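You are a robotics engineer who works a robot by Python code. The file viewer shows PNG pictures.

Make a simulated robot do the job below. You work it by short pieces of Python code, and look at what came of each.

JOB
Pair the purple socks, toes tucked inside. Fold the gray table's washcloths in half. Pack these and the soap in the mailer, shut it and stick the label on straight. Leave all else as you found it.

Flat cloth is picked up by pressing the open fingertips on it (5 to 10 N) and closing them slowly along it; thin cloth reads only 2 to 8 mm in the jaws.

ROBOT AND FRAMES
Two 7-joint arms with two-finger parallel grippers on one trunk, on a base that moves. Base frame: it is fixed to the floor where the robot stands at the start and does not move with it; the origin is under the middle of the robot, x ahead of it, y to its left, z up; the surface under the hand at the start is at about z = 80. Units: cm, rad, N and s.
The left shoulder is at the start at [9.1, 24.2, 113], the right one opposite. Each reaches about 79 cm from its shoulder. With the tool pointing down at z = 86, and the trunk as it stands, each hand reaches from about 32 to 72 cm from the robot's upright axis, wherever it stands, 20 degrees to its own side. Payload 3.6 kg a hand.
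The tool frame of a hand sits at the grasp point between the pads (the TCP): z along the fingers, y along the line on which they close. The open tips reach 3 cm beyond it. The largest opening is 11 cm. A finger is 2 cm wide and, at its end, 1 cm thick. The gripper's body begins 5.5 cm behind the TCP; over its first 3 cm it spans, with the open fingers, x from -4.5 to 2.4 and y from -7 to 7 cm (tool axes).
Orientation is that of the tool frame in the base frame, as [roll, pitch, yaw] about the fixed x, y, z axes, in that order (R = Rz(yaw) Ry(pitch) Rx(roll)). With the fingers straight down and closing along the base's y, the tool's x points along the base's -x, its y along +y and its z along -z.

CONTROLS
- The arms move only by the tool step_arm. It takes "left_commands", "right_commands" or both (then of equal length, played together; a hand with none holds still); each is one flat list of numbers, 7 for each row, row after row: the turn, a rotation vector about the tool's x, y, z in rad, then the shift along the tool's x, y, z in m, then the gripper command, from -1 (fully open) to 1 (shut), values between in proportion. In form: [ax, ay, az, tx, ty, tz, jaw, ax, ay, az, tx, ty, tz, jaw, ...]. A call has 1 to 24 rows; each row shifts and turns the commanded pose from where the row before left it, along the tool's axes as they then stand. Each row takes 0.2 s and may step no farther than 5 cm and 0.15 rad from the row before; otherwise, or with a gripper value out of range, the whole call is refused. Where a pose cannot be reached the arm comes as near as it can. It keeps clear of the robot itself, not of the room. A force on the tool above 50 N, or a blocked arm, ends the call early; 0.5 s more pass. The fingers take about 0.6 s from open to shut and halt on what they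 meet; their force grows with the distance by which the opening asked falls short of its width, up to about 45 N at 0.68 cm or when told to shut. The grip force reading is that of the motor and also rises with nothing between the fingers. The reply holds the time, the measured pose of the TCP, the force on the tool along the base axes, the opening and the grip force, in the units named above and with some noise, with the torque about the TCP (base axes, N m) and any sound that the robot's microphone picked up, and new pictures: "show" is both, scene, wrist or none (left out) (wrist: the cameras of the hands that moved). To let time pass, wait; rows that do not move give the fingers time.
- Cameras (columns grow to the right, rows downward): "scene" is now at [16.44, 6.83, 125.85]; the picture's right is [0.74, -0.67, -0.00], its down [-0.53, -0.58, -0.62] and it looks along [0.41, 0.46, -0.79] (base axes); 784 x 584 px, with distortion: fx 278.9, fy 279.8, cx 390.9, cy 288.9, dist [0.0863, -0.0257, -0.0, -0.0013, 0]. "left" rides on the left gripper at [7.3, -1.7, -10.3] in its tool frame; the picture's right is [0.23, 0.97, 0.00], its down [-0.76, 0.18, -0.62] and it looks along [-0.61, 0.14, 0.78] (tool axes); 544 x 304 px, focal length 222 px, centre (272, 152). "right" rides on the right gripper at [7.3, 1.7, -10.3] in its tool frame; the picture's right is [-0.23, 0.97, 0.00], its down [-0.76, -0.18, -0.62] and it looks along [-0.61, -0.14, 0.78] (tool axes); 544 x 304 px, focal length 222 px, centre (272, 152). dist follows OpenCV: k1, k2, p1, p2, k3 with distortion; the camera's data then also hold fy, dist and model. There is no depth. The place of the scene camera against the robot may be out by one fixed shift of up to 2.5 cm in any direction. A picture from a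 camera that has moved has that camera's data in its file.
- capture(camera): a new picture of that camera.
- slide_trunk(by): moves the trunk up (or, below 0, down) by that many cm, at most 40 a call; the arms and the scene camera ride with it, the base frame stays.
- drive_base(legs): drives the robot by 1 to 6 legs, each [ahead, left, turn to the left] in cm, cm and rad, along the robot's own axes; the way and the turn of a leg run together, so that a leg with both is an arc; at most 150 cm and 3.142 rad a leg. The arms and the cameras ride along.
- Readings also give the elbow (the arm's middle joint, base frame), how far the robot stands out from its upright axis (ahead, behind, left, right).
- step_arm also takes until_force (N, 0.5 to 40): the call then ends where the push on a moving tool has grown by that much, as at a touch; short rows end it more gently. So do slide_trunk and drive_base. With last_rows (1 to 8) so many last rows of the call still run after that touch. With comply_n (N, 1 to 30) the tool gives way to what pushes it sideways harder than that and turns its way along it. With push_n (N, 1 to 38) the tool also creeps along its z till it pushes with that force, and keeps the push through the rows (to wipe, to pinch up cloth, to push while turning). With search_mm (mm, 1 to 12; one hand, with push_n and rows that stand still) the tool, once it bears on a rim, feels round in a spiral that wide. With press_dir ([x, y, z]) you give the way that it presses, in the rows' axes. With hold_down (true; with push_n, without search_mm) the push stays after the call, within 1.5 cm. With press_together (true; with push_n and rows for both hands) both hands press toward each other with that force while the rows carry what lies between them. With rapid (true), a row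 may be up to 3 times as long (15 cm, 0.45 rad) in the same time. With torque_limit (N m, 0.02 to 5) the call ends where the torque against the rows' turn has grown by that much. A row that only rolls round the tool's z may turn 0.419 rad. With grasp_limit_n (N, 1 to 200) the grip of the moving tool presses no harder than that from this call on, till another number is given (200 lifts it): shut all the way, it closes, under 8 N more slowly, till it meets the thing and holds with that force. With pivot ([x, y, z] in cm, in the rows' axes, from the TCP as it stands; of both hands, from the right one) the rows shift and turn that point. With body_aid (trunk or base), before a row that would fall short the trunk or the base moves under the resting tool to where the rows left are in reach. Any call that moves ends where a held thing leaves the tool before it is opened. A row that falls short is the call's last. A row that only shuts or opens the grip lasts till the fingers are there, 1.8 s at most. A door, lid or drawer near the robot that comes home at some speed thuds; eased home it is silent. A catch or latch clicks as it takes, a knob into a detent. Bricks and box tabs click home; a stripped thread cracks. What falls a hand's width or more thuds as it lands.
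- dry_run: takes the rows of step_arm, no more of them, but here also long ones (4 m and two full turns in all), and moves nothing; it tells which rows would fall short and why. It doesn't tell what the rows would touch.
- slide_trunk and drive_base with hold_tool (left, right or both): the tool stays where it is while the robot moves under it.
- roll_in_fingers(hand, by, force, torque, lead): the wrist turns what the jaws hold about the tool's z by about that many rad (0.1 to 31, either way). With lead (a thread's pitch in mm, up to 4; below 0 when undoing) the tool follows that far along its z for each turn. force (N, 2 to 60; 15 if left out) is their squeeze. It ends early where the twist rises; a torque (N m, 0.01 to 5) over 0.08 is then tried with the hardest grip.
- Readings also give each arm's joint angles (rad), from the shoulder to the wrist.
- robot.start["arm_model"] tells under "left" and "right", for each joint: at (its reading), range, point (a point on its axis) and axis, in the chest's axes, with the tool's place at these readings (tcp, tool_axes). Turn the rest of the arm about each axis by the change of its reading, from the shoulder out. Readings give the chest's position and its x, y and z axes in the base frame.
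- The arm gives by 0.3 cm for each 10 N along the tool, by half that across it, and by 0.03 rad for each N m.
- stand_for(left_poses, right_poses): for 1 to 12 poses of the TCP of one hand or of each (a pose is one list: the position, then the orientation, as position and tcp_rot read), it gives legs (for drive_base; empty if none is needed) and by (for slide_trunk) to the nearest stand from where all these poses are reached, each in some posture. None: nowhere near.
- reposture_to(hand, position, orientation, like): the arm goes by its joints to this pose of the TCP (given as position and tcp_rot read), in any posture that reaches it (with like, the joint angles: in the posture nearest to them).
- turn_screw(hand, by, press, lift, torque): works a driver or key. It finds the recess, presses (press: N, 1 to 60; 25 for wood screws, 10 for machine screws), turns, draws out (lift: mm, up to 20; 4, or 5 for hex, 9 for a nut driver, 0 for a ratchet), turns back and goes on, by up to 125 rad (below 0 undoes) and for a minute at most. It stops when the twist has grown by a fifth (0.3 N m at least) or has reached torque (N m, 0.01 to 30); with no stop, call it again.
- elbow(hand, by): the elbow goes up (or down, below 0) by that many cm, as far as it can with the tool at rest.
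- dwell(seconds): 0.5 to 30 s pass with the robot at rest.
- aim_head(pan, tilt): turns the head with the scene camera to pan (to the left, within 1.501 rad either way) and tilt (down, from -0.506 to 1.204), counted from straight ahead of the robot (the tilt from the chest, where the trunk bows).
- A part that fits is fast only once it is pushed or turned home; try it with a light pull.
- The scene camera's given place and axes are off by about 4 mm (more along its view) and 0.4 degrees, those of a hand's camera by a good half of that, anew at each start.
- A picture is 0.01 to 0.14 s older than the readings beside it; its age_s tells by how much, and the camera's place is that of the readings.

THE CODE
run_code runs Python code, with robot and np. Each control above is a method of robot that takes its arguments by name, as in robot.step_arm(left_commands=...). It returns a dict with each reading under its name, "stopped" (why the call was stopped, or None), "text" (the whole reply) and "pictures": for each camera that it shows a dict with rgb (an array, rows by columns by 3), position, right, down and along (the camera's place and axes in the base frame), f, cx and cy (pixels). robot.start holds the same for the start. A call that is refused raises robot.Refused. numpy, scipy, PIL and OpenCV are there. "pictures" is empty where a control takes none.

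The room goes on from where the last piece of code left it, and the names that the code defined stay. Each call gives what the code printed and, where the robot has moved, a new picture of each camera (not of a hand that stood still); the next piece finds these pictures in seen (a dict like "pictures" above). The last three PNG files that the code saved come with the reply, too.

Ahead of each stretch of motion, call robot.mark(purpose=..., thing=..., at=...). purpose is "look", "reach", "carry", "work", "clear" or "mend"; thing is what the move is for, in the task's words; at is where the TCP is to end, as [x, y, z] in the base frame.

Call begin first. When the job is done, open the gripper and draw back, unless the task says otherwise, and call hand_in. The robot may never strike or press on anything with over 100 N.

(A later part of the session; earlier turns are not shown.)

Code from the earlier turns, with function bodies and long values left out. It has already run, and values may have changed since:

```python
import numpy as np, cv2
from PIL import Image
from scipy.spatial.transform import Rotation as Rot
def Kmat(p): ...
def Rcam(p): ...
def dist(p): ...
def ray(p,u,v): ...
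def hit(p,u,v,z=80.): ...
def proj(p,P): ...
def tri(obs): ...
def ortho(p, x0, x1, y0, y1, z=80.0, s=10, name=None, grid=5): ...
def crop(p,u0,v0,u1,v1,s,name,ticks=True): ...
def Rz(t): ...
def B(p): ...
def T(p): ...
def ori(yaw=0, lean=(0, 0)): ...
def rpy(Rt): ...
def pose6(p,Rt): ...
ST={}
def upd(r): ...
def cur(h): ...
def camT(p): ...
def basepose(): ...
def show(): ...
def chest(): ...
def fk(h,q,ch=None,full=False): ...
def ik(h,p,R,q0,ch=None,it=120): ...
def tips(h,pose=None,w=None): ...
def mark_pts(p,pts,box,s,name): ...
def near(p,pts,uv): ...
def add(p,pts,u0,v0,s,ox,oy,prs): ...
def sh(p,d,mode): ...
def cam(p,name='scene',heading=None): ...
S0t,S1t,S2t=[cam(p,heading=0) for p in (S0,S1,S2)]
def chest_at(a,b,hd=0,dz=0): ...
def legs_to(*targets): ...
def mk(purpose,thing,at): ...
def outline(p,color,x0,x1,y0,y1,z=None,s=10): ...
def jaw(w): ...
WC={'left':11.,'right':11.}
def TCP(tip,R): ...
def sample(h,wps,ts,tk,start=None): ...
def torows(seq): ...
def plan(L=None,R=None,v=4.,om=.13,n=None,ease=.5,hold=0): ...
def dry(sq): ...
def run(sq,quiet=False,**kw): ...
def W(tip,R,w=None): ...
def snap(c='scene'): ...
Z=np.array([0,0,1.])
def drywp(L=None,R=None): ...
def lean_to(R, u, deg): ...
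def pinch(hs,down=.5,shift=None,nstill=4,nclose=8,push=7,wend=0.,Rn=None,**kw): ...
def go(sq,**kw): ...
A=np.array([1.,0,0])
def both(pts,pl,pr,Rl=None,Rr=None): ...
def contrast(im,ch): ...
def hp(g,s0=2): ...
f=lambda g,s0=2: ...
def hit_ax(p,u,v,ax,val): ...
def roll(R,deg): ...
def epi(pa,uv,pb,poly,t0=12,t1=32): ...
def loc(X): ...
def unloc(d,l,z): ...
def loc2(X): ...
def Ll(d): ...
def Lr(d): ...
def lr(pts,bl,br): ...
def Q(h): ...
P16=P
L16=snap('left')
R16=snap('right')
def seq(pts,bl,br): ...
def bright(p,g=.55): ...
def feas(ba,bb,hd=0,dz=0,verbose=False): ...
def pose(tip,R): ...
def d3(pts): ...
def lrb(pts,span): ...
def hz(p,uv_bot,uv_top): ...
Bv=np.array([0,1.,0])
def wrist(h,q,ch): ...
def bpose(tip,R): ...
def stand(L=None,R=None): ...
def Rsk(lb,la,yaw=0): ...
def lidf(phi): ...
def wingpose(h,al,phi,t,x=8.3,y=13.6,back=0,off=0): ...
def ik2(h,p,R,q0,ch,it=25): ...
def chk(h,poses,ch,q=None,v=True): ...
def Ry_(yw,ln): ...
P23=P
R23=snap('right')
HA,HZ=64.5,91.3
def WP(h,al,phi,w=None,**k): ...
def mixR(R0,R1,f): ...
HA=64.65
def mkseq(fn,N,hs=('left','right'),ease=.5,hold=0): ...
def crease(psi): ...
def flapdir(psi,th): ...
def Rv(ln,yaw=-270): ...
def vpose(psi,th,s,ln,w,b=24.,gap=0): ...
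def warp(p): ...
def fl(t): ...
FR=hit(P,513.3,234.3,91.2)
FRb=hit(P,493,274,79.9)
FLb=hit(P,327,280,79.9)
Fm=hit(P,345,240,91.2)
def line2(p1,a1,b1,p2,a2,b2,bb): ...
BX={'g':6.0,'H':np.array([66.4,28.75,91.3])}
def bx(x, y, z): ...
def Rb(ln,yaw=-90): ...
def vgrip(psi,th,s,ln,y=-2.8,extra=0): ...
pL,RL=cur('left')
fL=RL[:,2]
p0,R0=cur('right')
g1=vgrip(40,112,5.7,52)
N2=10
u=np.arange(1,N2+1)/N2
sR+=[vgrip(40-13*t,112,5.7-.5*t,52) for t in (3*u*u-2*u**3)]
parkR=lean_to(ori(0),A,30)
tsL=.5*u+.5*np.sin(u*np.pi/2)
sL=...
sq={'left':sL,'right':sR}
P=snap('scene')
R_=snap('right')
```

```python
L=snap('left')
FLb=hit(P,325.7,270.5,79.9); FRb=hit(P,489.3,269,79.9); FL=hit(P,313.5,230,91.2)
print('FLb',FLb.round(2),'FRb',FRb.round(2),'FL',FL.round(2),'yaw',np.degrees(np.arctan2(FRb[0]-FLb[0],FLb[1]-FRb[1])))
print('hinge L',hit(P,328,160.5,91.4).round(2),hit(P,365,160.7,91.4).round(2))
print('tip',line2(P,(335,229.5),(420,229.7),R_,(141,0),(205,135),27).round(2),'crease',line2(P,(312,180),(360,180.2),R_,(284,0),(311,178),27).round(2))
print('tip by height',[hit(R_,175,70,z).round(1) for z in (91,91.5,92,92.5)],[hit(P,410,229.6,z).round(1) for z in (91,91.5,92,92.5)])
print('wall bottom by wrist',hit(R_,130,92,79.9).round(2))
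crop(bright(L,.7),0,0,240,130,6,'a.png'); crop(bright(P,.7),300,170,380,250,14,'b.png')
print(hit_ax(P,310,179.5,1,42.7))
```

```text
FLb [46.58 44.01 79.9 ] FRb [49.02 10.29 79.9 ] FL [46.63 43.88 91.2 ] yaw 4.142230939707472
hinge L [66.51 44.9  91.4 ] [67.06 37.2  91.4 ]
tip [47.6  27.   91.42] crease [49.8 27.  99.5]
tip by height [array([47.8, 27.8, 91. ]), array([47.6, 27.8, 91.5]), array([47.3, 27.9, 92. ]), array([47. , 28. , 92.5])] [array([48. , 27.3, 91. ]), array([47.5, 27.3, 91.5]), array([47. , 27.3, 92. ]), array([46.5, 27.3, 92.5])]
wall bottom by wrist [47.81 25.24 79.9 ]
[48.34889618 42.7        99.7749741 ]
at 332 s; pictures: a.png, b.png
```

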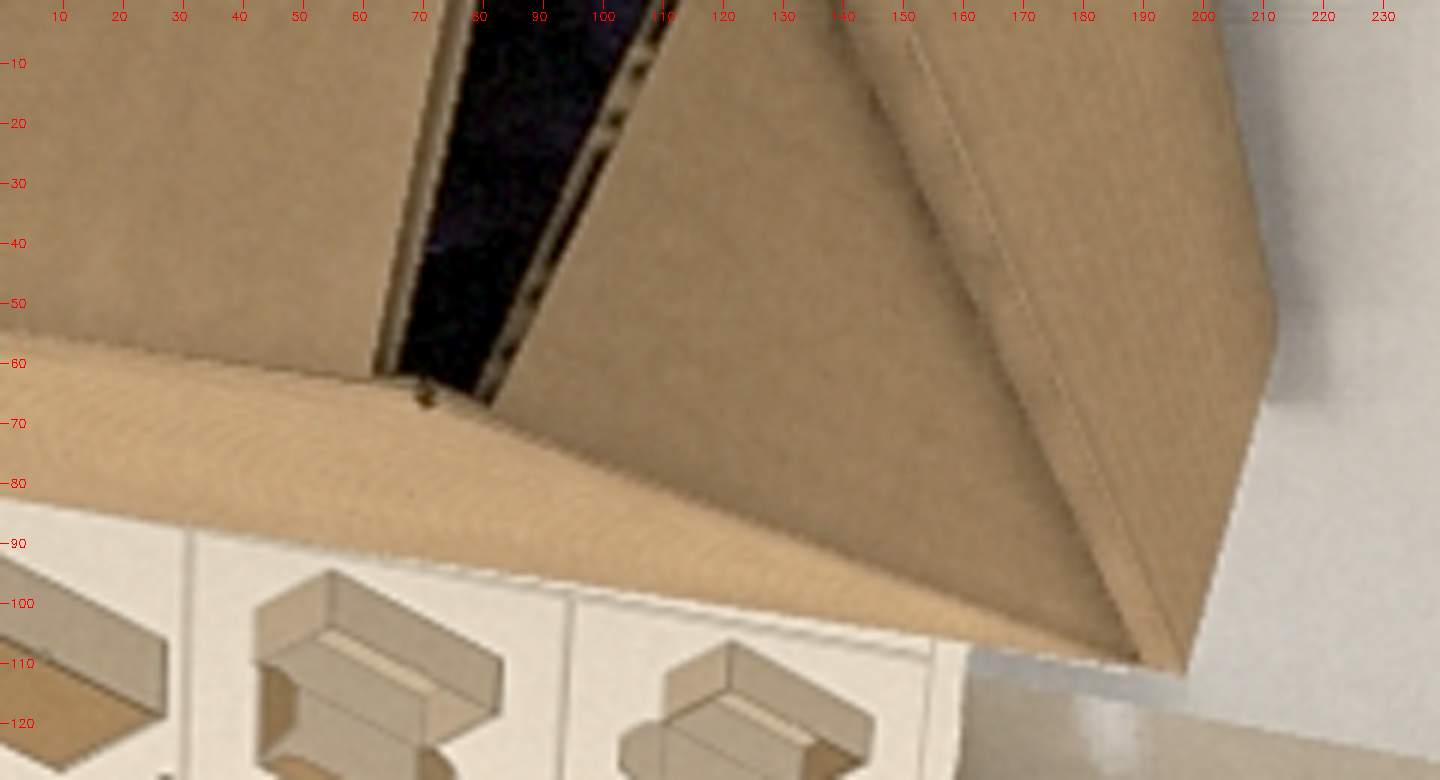

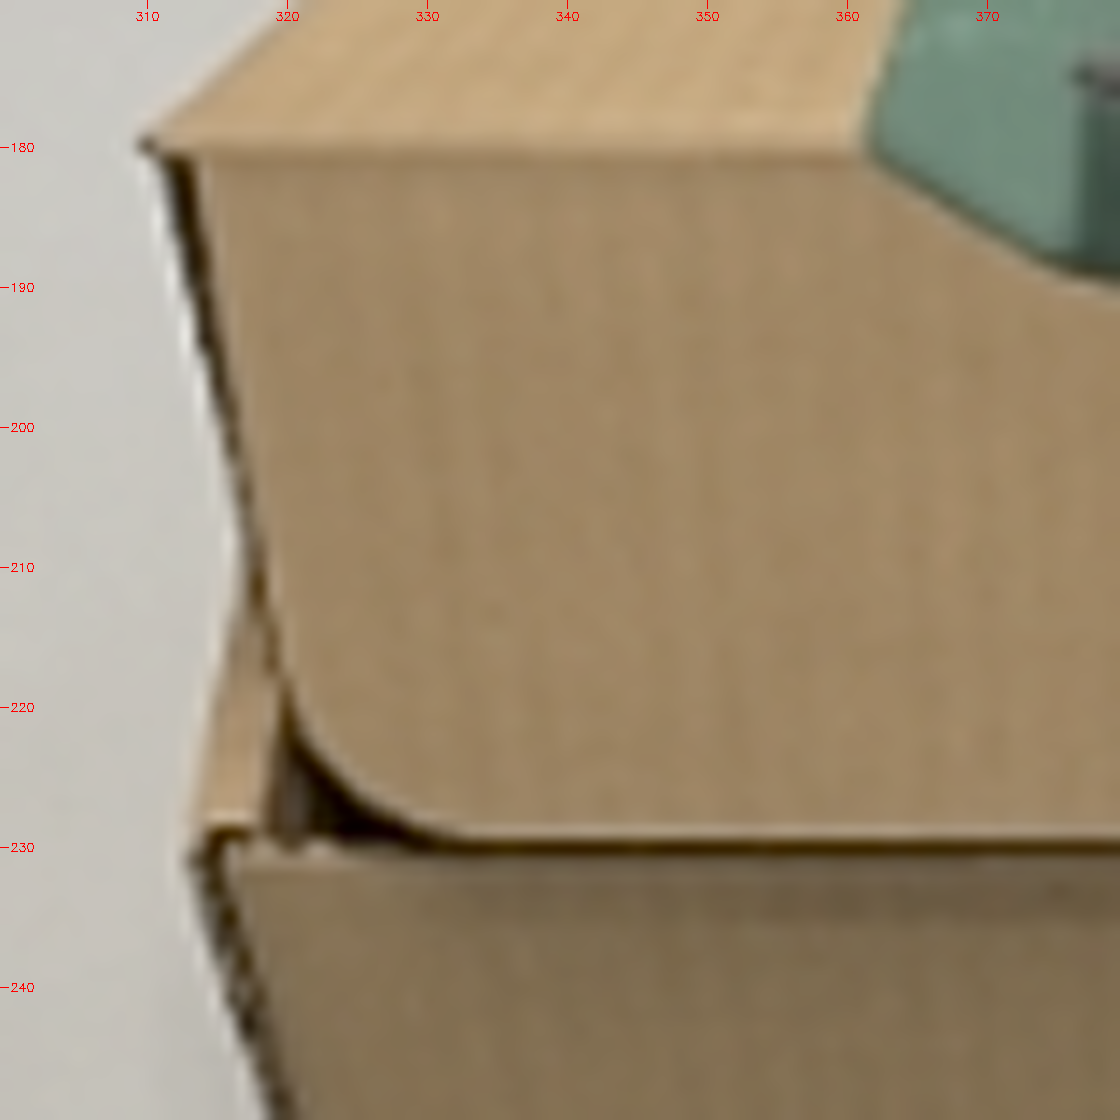

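```python
R25=R_;P25=P
crop(bright(R_,.7),155,55,205,110,16,'a.png'); crop(bright(P,.7),398,222,424,240,36,'b.png'); crop(bright(P23,.7),400,266,426,284,36,'c.png')
n0=np.array([47.8,27.15,91.2]); e2=np.array([-np.sin(np.radians(4.1)),np.cos(np.radians(4.1)),0])
for nm,X in [('L',n0+1.15*e2),('R',n0-1.15*e2),('bot',n0-1.15*Z)]: print(nm,proj(R_,X[None]).round(1),proj(P,X[None]).round(1))
print(R_['position'],P['position'])
for uv in [(406.5,272.3),(419.5,273),(413,277.5)]: print(hit_ax(P23,*uv,0,43.9).round(2))
```

```text
L [[172.   62.1]] [[404.  229.8]]
R [[187.2  94.4]] [[417.2 229.7]]
bot [[171.6  78.2]] [[410.2 234.6]]
[ 39.96221897  30.48893332 106.45      ] [ 12.02170291  28.39316816 125.92      ]
[43.9  27.77 91.34]
[43.9  25.75 91.33]
[43.9  26.68 90.07]
at 332 s; pictures: a.png, b.png, c.png
```

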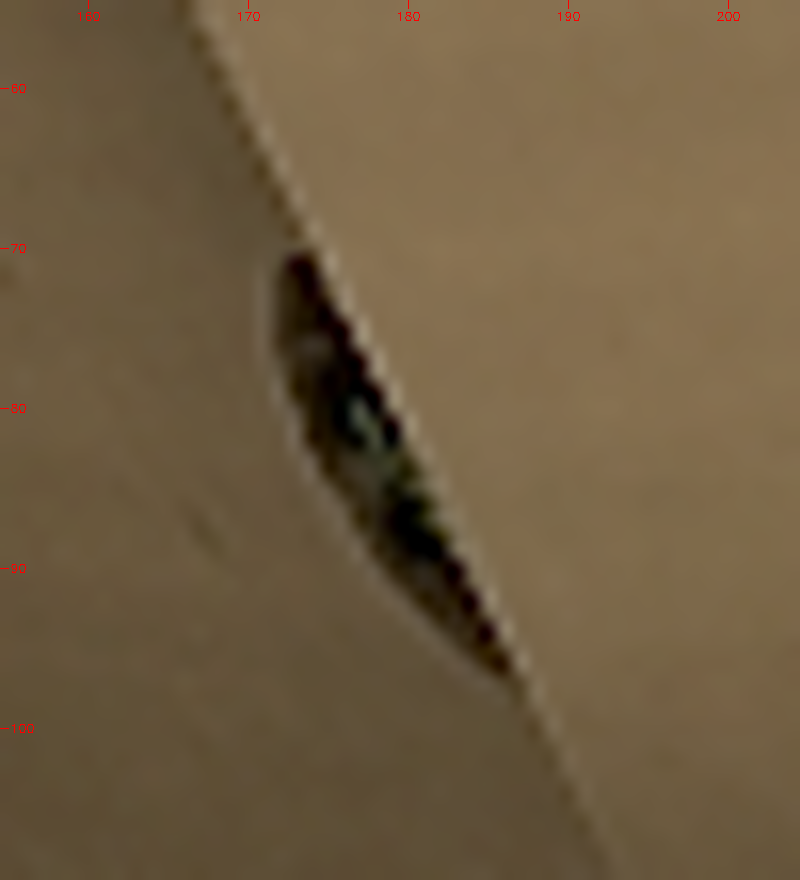

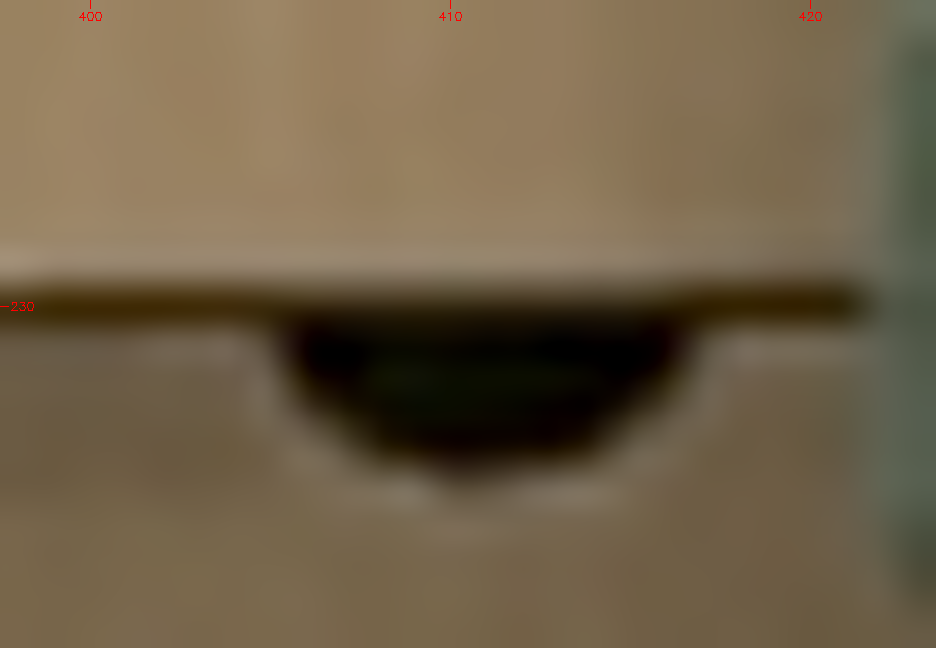

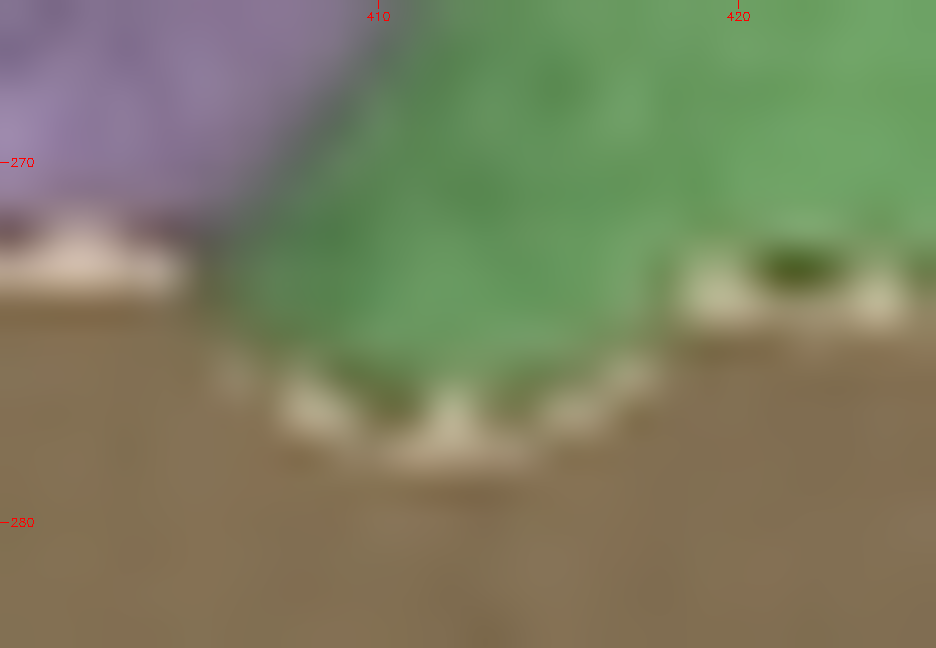

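```python
BX['g']=4.1; BX['H']=np.array([47.8,27.15,91.3])+20.5*np.array([np.cos(np.radians(4.1)),np.sin(np.radians(4.1)),0])
p0,R0=cur('right'); w0=ST['right_gripper_width']; Ft=p0+3*R0[:,2]+R0[:,1]*w0/2; print(Ft)
def farpose(F,ln,w):
    R=Rb(ln); return W(F-R[:,1]*w/2,R,w)
s=[(p0,R0,w0)]+[farpose(Ft+np.array([0,0,.1])*f,52+5*f,w0+(3.6-w0)*f) for f in (.4,.75,1,1,1)]
mk('work','mailer tuck flap',s[-1][0])
go({'right':s},show='both')
P=snap('scene'); R_=snap('right'); crop(bright(P,.7),300,150,520,280,6,'a.png'); crop(bright(R_,.8),60,0,400,220,4,'b.png')
FLb=hit(P,325.7,270.5,79.9)
```

```text
[51.4355922  24.2832807  98.77878939]
  right tip [50.49 24.16 97.42] err [ 0.04 -0.03  0.07] 0.008 F [-1.1  0.1  2.3] w 3.56 g 0.4 el [ 30.  -1. 125.]
  rows 5 t 333.5 stopped None ["right joints allow a turn about the tool's z of: [2.967, -3.665]"]
at 334 s; pictures: scene, right, a.png, b.png
```

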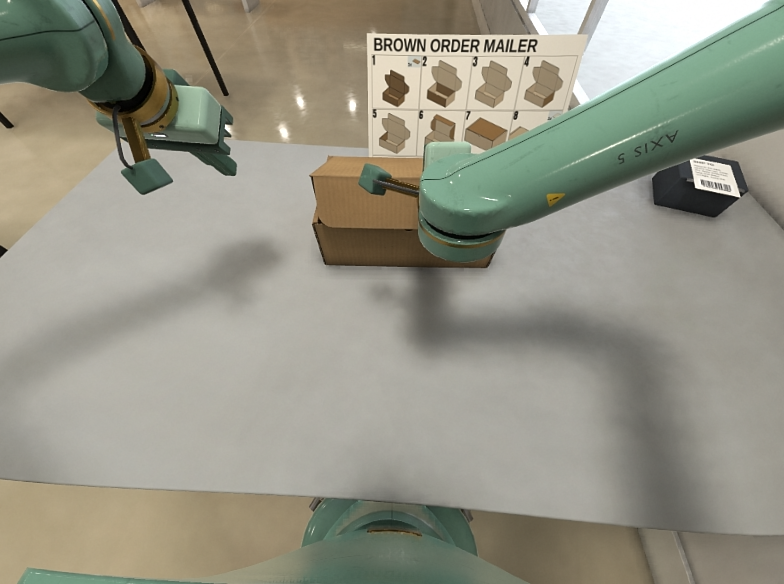

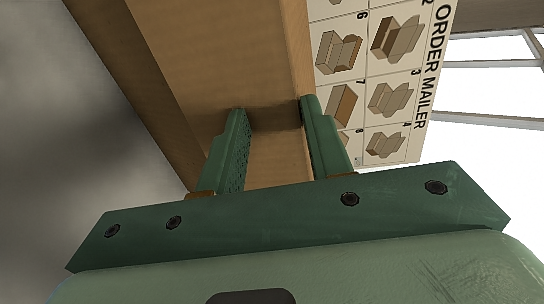

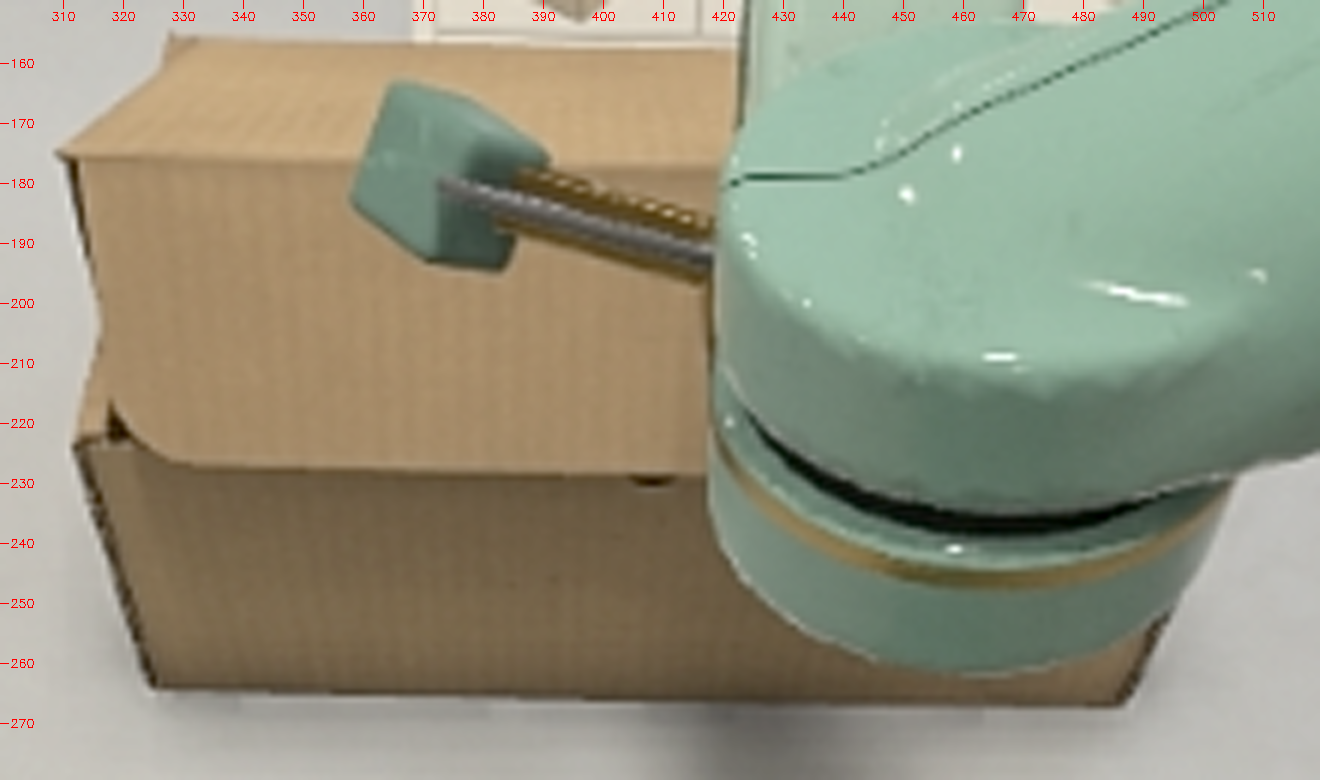

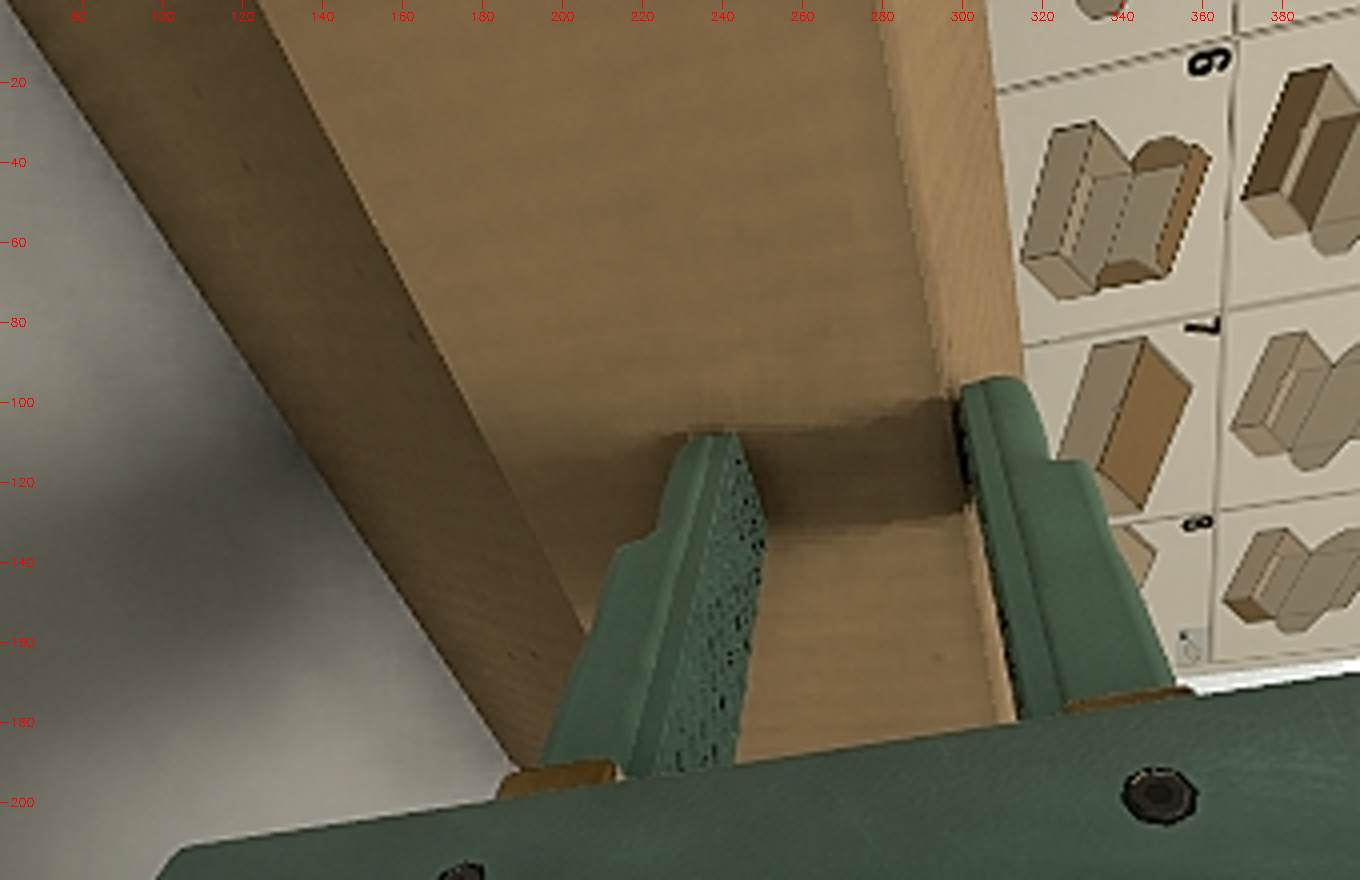

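```python
FLb=hit(P,325,264.5,79.9); FRb=hit(P,486.5,267.3,79.9); FL=hit(P,312,223.5,91.2)
print('FLb',FLb.round(2),'FRb',FRb.round(2),'FL',FL.round(2),'yaw',np.degrees(np.arctan2(FRb[0]-FLb[0],FLb[1]-FRb[1])))
print('hinge L',hit(P,330,156,91.4).round(2),hit(P,415,157.5,91.4).round(2))
print('tip',line2(P,(335,227),(415,228.7),R_,(125,0),(205,155),27).round(2),'crease',line2(P,(312,175.5),(410,177),R_,(279,0),(310,178),27).round(2))
print(hit_ax(P,309,175,1,42.9))
def shiftpx(pa,pb,box):
    u0,v0,u1,v1=box; a=cv2.cvtColor(pa['rgb'][v0:v1,u0:u1],cv2.COLOR_RGB2GRAY).astype(np.float32); b=cv2.cvtColor(pb['rgb'][v0:v1,u0:u1],cv2.COLOR_RGB2GRAY).astype(np.float32)
    return np.round(cv2.phaseCorrelate(a,b,cv2.createHanningWindow(a.shape[::-1],cv2.CV_32F))[0],2)
for bx_ in [(365,30,435,150),(480,30,590,110),(650,150,750,220),(100,110,200,160)]: print(bx_,shiftpx(P25,P,bx_))
print(P25['position'],P['position'])
print('card TR',hit(P,588,36,105.9).round(2),hit(P23,601.5,47.5,105.9).round(2),'TL',hit(P,367.5,33.5,106.2).round(2))
```

```text
FLb [48.11 44.41 79.9 ] FRb [49.41 10.82 79.9 ] FL [48.13 44.42 91.2 ] yaw 2.212452986936896
hinge L [68.04 44.71 91.4 ] [68.77 26.73 91.4 ]
tip [47.71 27.   91.52] crease [51.66 27.   98.63]
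[49.01979411 42.9        99.98963356]
(365, 30, 435, 150) [-0.2  -0.98]
(480, 30, 590, 110) [-0.85 -1.79]
(650, 150, 750, 220) [ 0.34 -0.14]
(100, 110, 200, 160) [-1.09 -0.85]
[ 12.02170291  28.39316816 125.92      ] [ 12.06285469  28.39061259 125.84      ]
card TR [ 84.74  -4.41 105.9 ] [ 84.67  -4.83 105.9 ] TL [ 84.12  37.28 106.2 ]
at 334 s; pictures: none, as the robot has not moved
```

```python
g=np.radians(2.2); e1=np.array([np.cos(g),np.sin(g),0])
BX['g']=2.2; BX['H']=np.array([48.76,27.6,91.3])+20.45*e1
def vg2(psi,th,s,ln,y=-3.6,extra=0):
    c=crease(psi)-np.array([HA,0,HZ]); d,n=flapdir(psi,th); nl=flapdir(psi,0)[1]
    l=np.radians(ln); cl=np.array([np.cos(l),0,np.sin(l)]); f=np.array([np.sin(l),0,-np.cos(l)])
    N=c+s*d+.75*n+.5*f+.5*cl
    w=((c+.2*nl-N)@nl)/(cl@nl)+extra; t=N+cl*w/2
    return W(bx(t[0],y,t[2]),Rb(ln),w)
p0,R0=cur('right'); w0=ST['right_gripper_width']; N0=p0+3*R0[:,2]-R0[:,1]*w0/2; print('near tip',N0.round(2),'far',(N0+R0[:,1]*w0).round(2))
for a in [(24.5,88,4,57),(25.5,88,4,57),(25.5,92,4,57)]:
    p,R,w=vg2(*a); print(a,(p+3*R[:,2]-R[:,1]*w/2).round(2),round(w,2))
Rl=lean_to(lean_to(ori(0),-Bv,10),A,12)
for st in [(2,22,0),(2,24,0),(3,22,0)]:
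    ch=chest_at(*st); print(st)
    chk('left',[((66,38,103),lean_to(ori(0),A,20)),((71.5,28,96),Rl),((71.5,28,89.8),Rl),((66,28,89.8),Rl)],ch)
    tp=lambda w_:(w_[0]+3*w_[1][:,2],w_[1])
    H0=BX['H'].copy(); l=[(p0+3*R0[:,2],R0),tp(vg2(25,90,4,45,extra=1))]; BX['H']=H0-4.3*A; l+=[tp(vg2(31,112,4.5,45)),tp(vg2(17,108,4.5,45))]; BX['H']=H0
    chk('right',l,ch)
```

```text
near tip [49.51 24.1  95.94] far [51.46 24.23 98.91]
(24.5, 88, 4, 57) [49.52 24.03 96.43] 3.79
(25.5, 88, 4, 57) [49.61 24.03 96.79] 3.77
(25.5, 92, 4, 57) [49.84 24.04 96.62] 3.83
(2, 22, 0)
   left [ 66  38 103] e 0.0 0.0 q [ 2.08  0.52 -1.7   1.43  2.07 -1.7   1.43] marg 0.79 4 d 49.1 el [ 38.  59. 121.]
   left [71.5 28.  96. ] e 0.0 0.0 q [ 1.82  0.13 -1.5   0.78  2.07 -1.66  1.13] marg 0.53 1 d 57.7 el [ 42.  47. 115.]
   left [71.5 28.  89.8] e 0.0 0.0 q [ 1.7   0.13 -1.48  0.79  1.93 -1.56  1.1 ] marg 0.53 1 d 57.6 el [ 42.  47. 111.]
   left [66.  28.  89.8] e 0.0 0.0 q [ 1.69  0.32 -1.49  1.24  1.89 -1.58  1.37] marg 0.72 1 d 52.3 el [ 42.  53. 111.]
   right [50.5 24.2 97.4] e 0.0 0.0 q [ 2.41 -0.1  -2.14  2.17 -2.68  1.59  0.37] marg 0.18 4 d 33.2 el [ 37.   3. 130.]
   right [51.5 24.1 98.2] e 0.0 0.0 q [ 2.33  0.04 -2.01  2.06 -2.45  1.52  0.09] marg 0.41 4 d 36.0 el [ 38.  -1. 129.]
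   right [48.9 24.2 98.8] e 0.0 0.0 q [ 2.36  0.03 -1.97  2.13 -2.45  1.58  0.12] marg 0.38 3 d 34.2 el [ 38.  -1. 129.]
   right [47.9 24.1 94.4] e 0.0 0.0 q [ 2.28 -0.03 -2.04  2.15 -2.56  1.6   0.24] marg 0.31 4 d 33.7 el [ 39.   1. 127.]
(2, 24, 0)
   left [ 66  38 103] e 0.0 0.0 q [ 2.07  0.47 -1.7   1.41  2.07 -1.7   1.46] marg 0.79 4 d 49.5 el [ 39.  59. 121.]
   left [71.5 28.  96. ] e 0.0 0.0 q [ 1.82  0.06 -1.5   0.71  2.06 -1.66  1.13] marg 0.46 1 d 58.2 el [ 42.  47. 115.]
   left [71.5 28.  89.8] e 0.0 0.0 q [ 1.7   0.07 -1.47  0.73  1.93 -1.56  1.1 ] marg 0.47 1 d 58.1 el [ 42.  47. 111.]
   left [66.  28.  89.8] e 0.0 0.0 q [ 1.69  0.26 -1.5   1.2   1.88 -1.58  1.39] marg 0.66 1 d 52.9 el [ 42.  53. 111.]
   right [50.5 24.2 97.4] e 0.0 0.0 q [ 2.43 -0.06 -2.18  2.23 -2.71  1.57  0.4 ] marg 0.15 4 d 31.7 el [ 37.   4. 131.]
   right [51.5 24.1 98.2] e 0.0 0.0 q [ 2.35  0.1  -2.03  2.12 -2.46  1.5   0.1 ] marg 0.4 3 d 34.5 el [ 38.  -1. 129.]
   right [48.9 24.2 98.8] e 0.0 0.0 q [ 2.37  0.09 -1.99  2.19 -2.46  1.57  0.13] marg 0.32 3 d 32.7 el [ 38.  -1. 130.]
   right [47.9 24.1 94.4] e 0.0 0.0 q [ 2.3   0.02 -2.07  2.21 -2.58  1.58  0.26] marg 0.28 4 d 32.2 el [ 39.   1. 127.]
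(3, 22, 0)
   left [ 66  38 103] e 0.0 0.0 q [ 2.09  0.54 -1.71  1.48  2.07 -1.7   1.47] marg 0.79 4 d 48.2 el [ 39.  59. 121.]
   left [71.5 28.  96. ] e 0.0 0.0 q [ 1.83  0.17 -1.52  0.88  2.07 -1.65  1.19] marg 0.57 1 d 56.8 el [ 43.  48. 115.]
   left [71.5 28.  89.8] e 0.0 0.0 q [ 1.7   0.18 -1.49  0.89  1.93 -1.56  1.15] marg 0.58 1 d 56.6 el [ 43.  48. 111.]
   left [66.  28.  89.8] e 0.0 0.0 q [ 1.69  0.34 -1.5   1.3   1.89 -1.58  1.41] marg 0.74 1 d 51.3 el [ 42.  54. 111.]
   right [50.5 24.2 97.4] e 0.0 0.0 q [ 2.42 -0.12 -2.13  2.2  -2.68  1.62  0.38] marg 0.18 4 d 32.6 el [ 38.   4. 130.]
   right [51.5 24.1 98.2] e 0.0 0.0 q [ 2.34  0.04 -2.    2.09 -2.45  1.54  0.11] marg 0.41 4 d 35.3 el [ 39.  -1. 129.]
   right [48.9 24.2 98.8] e 0.0 0.0 q [ 2.37  0.02 -1.96  2.16 -2.44  1.6   0.14] marg 0.36 3 d 33.6 el [ 39.  -0. 130.]
   right [47.9 24.1 94.4] e 0.0 0.0 q [ 2.29 -0.05 -2.04  2.18 -2.55  1.61  0.26] marg 0.31 4 d 33.1 el [ 40.   2. 127.]
at 334 s; pictures: none, as the robot has not moved
```

```python
def edge_overlay(p,base):
    im=bright(p,.8).copy()
    for da,col in ((10.2-base[0],(255,0,0)),(5,(255,255,0)),(0,(0,0,255))):
        X=np.array([[base[0]+da,base[1]+db,79.9] for db in np.arange(-20,21,5)])
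        for uv in proj(p,X):
            if np.all(np.isfinite(uv)) and abs(uv).max()<2000: cv2.circle(im,(int(uv[0]),int(uv[1])),2,col,-1)
    return im[:,:200]
ims=[edge_overlay(L16,(-8.7,24.85)),edge_overlay(R16,(-8.7,24.85)),edge_overlay(R23,(-2.07,27.3))]
Image.fromarray(cv2.resize(np.hstack(ims),None,fx=2.5,fy=2.5,interpolation=cv2.INTER_CUBIC)).save('a.png')
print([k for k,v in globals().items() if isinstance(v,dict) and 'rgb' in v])
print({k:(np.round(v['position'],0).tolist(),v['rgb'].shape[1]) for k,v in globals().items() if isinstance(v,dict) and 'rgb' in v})
```

```text
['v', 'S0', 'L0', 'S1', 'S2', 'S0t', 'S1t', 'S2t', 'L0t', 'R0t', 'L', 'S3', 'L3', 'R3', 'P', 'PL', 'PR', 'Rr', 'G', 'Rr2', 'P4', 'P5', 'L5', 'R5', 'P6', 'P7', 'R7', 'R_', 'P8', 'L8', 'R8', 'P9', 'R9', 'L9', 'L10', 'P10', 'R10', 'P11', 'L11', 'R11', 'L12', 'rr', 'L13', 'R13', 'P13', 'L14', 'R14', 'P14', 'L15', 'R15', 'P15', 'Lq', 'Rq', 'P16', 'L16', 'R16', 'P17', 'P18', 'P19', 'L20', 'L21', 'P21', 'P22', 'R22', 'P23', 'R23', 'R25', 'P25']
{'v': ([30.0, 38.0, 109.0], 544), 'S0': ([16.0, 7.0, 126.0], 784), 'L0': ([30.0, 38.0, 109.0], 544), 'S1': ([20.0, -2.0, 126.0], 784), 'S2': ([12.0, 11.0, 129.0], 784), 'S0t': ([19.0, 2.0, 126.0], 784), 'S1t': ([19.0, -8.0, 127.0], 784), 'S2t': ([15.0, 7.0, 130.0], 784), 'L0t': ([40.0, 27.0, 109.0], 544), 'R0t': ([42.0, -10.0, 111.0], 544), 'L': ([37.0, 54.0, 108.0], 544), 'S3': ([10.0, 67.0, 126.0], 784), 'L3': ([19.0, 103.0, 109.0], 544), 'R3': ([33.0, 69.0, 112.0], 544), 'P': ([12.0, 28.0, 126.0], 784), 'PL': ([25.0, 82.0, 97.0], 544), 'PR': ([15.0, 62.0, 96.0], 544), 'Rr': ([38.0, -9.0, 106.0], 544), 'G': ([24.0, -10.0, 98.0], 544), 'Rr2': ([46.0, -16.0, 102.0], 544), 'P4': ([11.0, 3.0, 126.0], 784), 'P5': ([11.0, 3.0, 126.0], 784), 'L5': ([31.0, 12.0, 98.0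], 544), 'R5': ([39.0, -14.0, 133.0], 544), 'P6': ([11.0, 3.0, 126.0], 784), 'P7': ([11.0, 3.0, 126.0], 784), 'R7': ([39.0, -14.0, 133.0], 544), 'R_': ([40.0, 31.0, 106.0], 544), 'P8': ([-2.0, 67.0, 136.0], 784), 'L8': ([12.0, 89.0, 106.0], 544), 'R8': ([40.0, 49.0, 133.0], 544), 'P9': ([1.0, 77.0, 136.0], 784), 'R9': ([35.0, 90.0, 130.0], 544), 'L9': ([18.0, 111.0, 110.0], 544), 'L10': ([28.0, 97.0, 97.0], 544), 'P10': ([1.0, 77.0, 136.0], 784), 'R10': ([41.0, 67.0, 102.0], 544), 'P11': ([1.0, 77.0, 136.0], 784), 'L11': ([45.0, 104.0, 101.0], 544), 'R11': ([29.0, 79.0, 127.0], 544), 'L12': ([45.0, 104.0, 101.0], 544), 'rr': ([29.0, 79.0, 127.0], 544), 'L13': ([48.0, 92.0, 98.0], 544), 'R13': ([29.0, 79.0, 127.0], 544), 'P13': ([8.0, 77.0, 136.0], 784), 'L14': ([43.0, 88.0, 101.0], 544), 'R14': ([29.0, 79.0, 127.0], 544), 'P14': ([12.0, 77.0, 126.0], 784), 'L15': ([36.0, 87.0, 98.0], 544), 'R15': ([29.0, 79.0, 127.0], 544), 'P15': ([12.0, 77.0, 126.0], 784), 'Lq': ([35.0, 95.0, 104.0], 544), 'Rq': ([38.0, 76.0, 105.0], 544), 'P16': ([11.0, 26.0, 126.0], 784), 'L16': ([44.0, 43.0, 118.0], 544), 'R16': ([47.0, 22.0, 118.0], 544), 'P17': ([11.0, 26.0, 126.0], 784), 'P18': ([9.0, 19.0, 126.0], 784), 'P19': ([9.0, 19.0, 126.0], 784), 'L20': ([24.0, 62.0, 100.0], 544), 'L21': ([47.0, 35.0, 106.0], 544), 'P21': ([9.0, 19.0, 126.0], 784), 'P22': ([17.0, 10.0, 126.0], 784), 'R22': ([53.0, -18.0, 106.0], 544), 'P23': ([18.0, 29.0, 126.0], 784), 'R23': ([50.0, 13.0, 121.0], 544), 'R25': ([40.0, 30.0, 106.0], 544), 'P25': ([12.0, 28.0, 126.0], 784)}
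at 334 s; pictures: a.png
```

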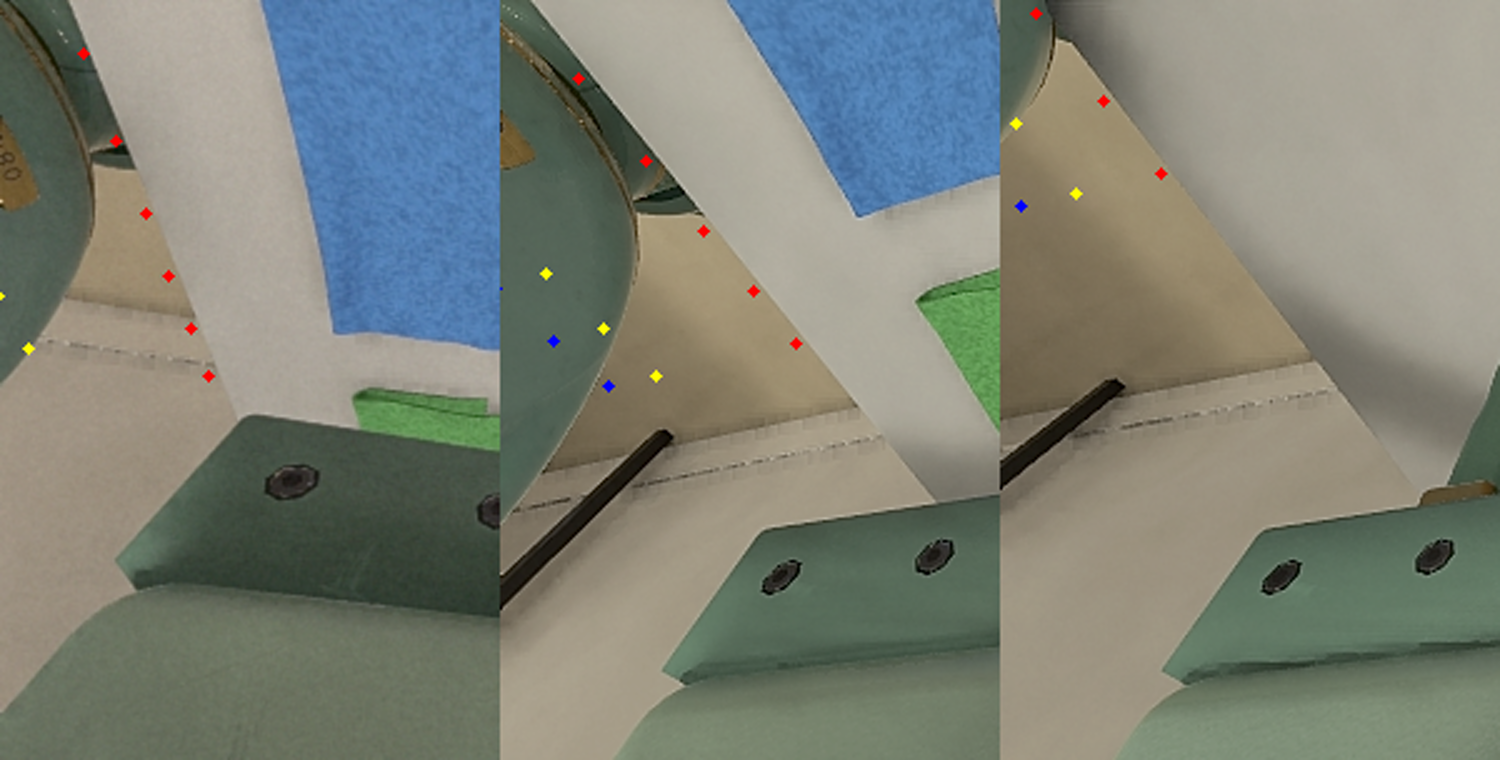

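```python
from scipy.optimize import least_squares
cp,cR=chest_at(-8.706,24.853,-0.012)
obs=[(L16,[(3,3),(20,25),(31,50),(37,75),(36,90)]),(R16,[(3,14),(22,32),(42,58),(53,85),(55,100)])]
def res(x):
    h,x0,rx,ry=x; out=[]
    for p,uvs in obs:
        for uv in uvs:
            o=cR.T@(np.array(p['position'])-cp); d=cR.T@ray(p,*uv); t=(h-o[2])/d[2]; q=o+t*d
            out.append((np.hypot((q[0]-x0)/rx,q[1]/ry)-1)*10)
    return out+[(rx-ry)*.05,x0*.05]
s=least_squares(res,[-28,0,10,10]); print(s.x.round(1),np.round(s.fun,2))
h,x0,rx,ry=s.x; print('ring front',(cp+cR@np.array([x0+rx,0,h])-[-8.706,24.85,0]).round(1))
# nearest approach of the silhouette rays to the table edge line
for p,uvs in obs[1:]+[(R23,[(18,5),(21,18)])]:
    for uv in uvs: print(uv,hit(p,*uv,79.9).round(1))
for k in ('L3','L8','L9','R3','PR','PL','G','L5','L0t','R0t'):
    v=globals()[k]; print(k,np.round(v['position']),np.round(v['along'],2))
```

```text
[-34.5  -1.5  15.6  15.8] [-0.03  0.02 -0.16 -0.08  0.07  0.02  0.08  0.1  -0.01 -0.02 -0.01 -0.07]
ring front [14.2 -0.5 76.7]
(3, 14) [ 8.2 27.7 79.9]
(22, 32) [ 8.8 25.1 79.9]
(42, 58) [ 8.4 21.3 79.9]
(53, 85) [ 6.4 17.2 79.9]
(55, 100) [ 4.4 14.8 79.9]
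(18, 5) [10.8 17.3 79.9]
(21, 18) [ 9.7 15.7 79.9]
L3 [ 19. 103. 109.] [ 0.6   0.16 -0.78]
L8 [ 12.  89. 106.] [ 0.79 -0.6  -0.12]
L9 [ 18. 111. 110.] [ 0.67 -0.32 -0.67]
R3 [ 33.  69. 112.] [ 0.6  -0.14 -0.79]
PR [15. 62. 96.] [ 0.24 -0.58 -0.78]
PL [25. 82. 97.] [ 0.61  0.14 -0.78]
G [ 24. -10.  98.] [-0.14 -0.61 -0.78]
L5 [31. 12. 98.] [ 0.14 -0.61 -0.78]
L0t [ 40.  27. 109.] [ 0.62 -0.04 -0.78]
R0t [ 42. -10. 111.] [ 0.53 -0.32 -0.79]
at 334 s; pictures: none, as the robot has not moved
```

```python
crop(bright(L16,.7),0,0,80,170,6,'a.png'); crop(bright(R16,.7),0,0,100,220,5,'b.png'); crop(bright(R23,.7),0,0,60,70,12,'c.png')
X,e=tri([(L16,16,82),(R16,14,66)]); print(X.round(1),e,(X-[-8.706,24.85,0]).round(1))
X,e=tri([(L16,16,82),(R16,14,66),(P16,420,533)]); print(X.round(1),e,(X-[-8.706,24.85,0]).round(1))
print(S0t['position'],[k for k in robot.start.keys()][:40]); print(robot.start['chest position'],robot.start['chest axes'],robot.start['robot x, y, heading'],robot.start['trunk travel left (down, up)'])
```

```text
[ 7.7 21.5 84.1] [0.016480776873805763, 0.016480776873814957] [16.4 -3.3 84.1]
[ 6.7 21.6 83.3] [0.5637443109137595, 0.14895543140568673, 0.695320263318466] [15.4 -3.2 83.3]
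[ 18.65672913   1.90080462 126.4       ] ['stopped', 'text', 'clock', 'left_position', 'left_tcp_rot', 'left_force', 'left_ft_torque', 'left_gripper_width', 'left_grasp_force', 'left_joint angles', 'left_elbow', 'right_position', 'right_tcp_rot', 'right_force', 'right_ft_torque', 'right_gripper_width', 'right_grasp_force', 'right_joint angles', 'right_elbow', 'trunk travel left (down, up)', 'robot x, y, heading', 'stands out', 'chest position', 'chest axes', 'head pan, tilt', 'pictures', 'arm_model']
[7.23, 0.01, 113.36] [[0.9798, 0.0, -0.1998], [0.0, 1.0, -0.0002], [0.1998, 0.0002, 0.9798]] [-0.02, 0.32, -0.003] [-24.7, 51.6]
at 334 s; pictures: a.png, b.png, c.png
```

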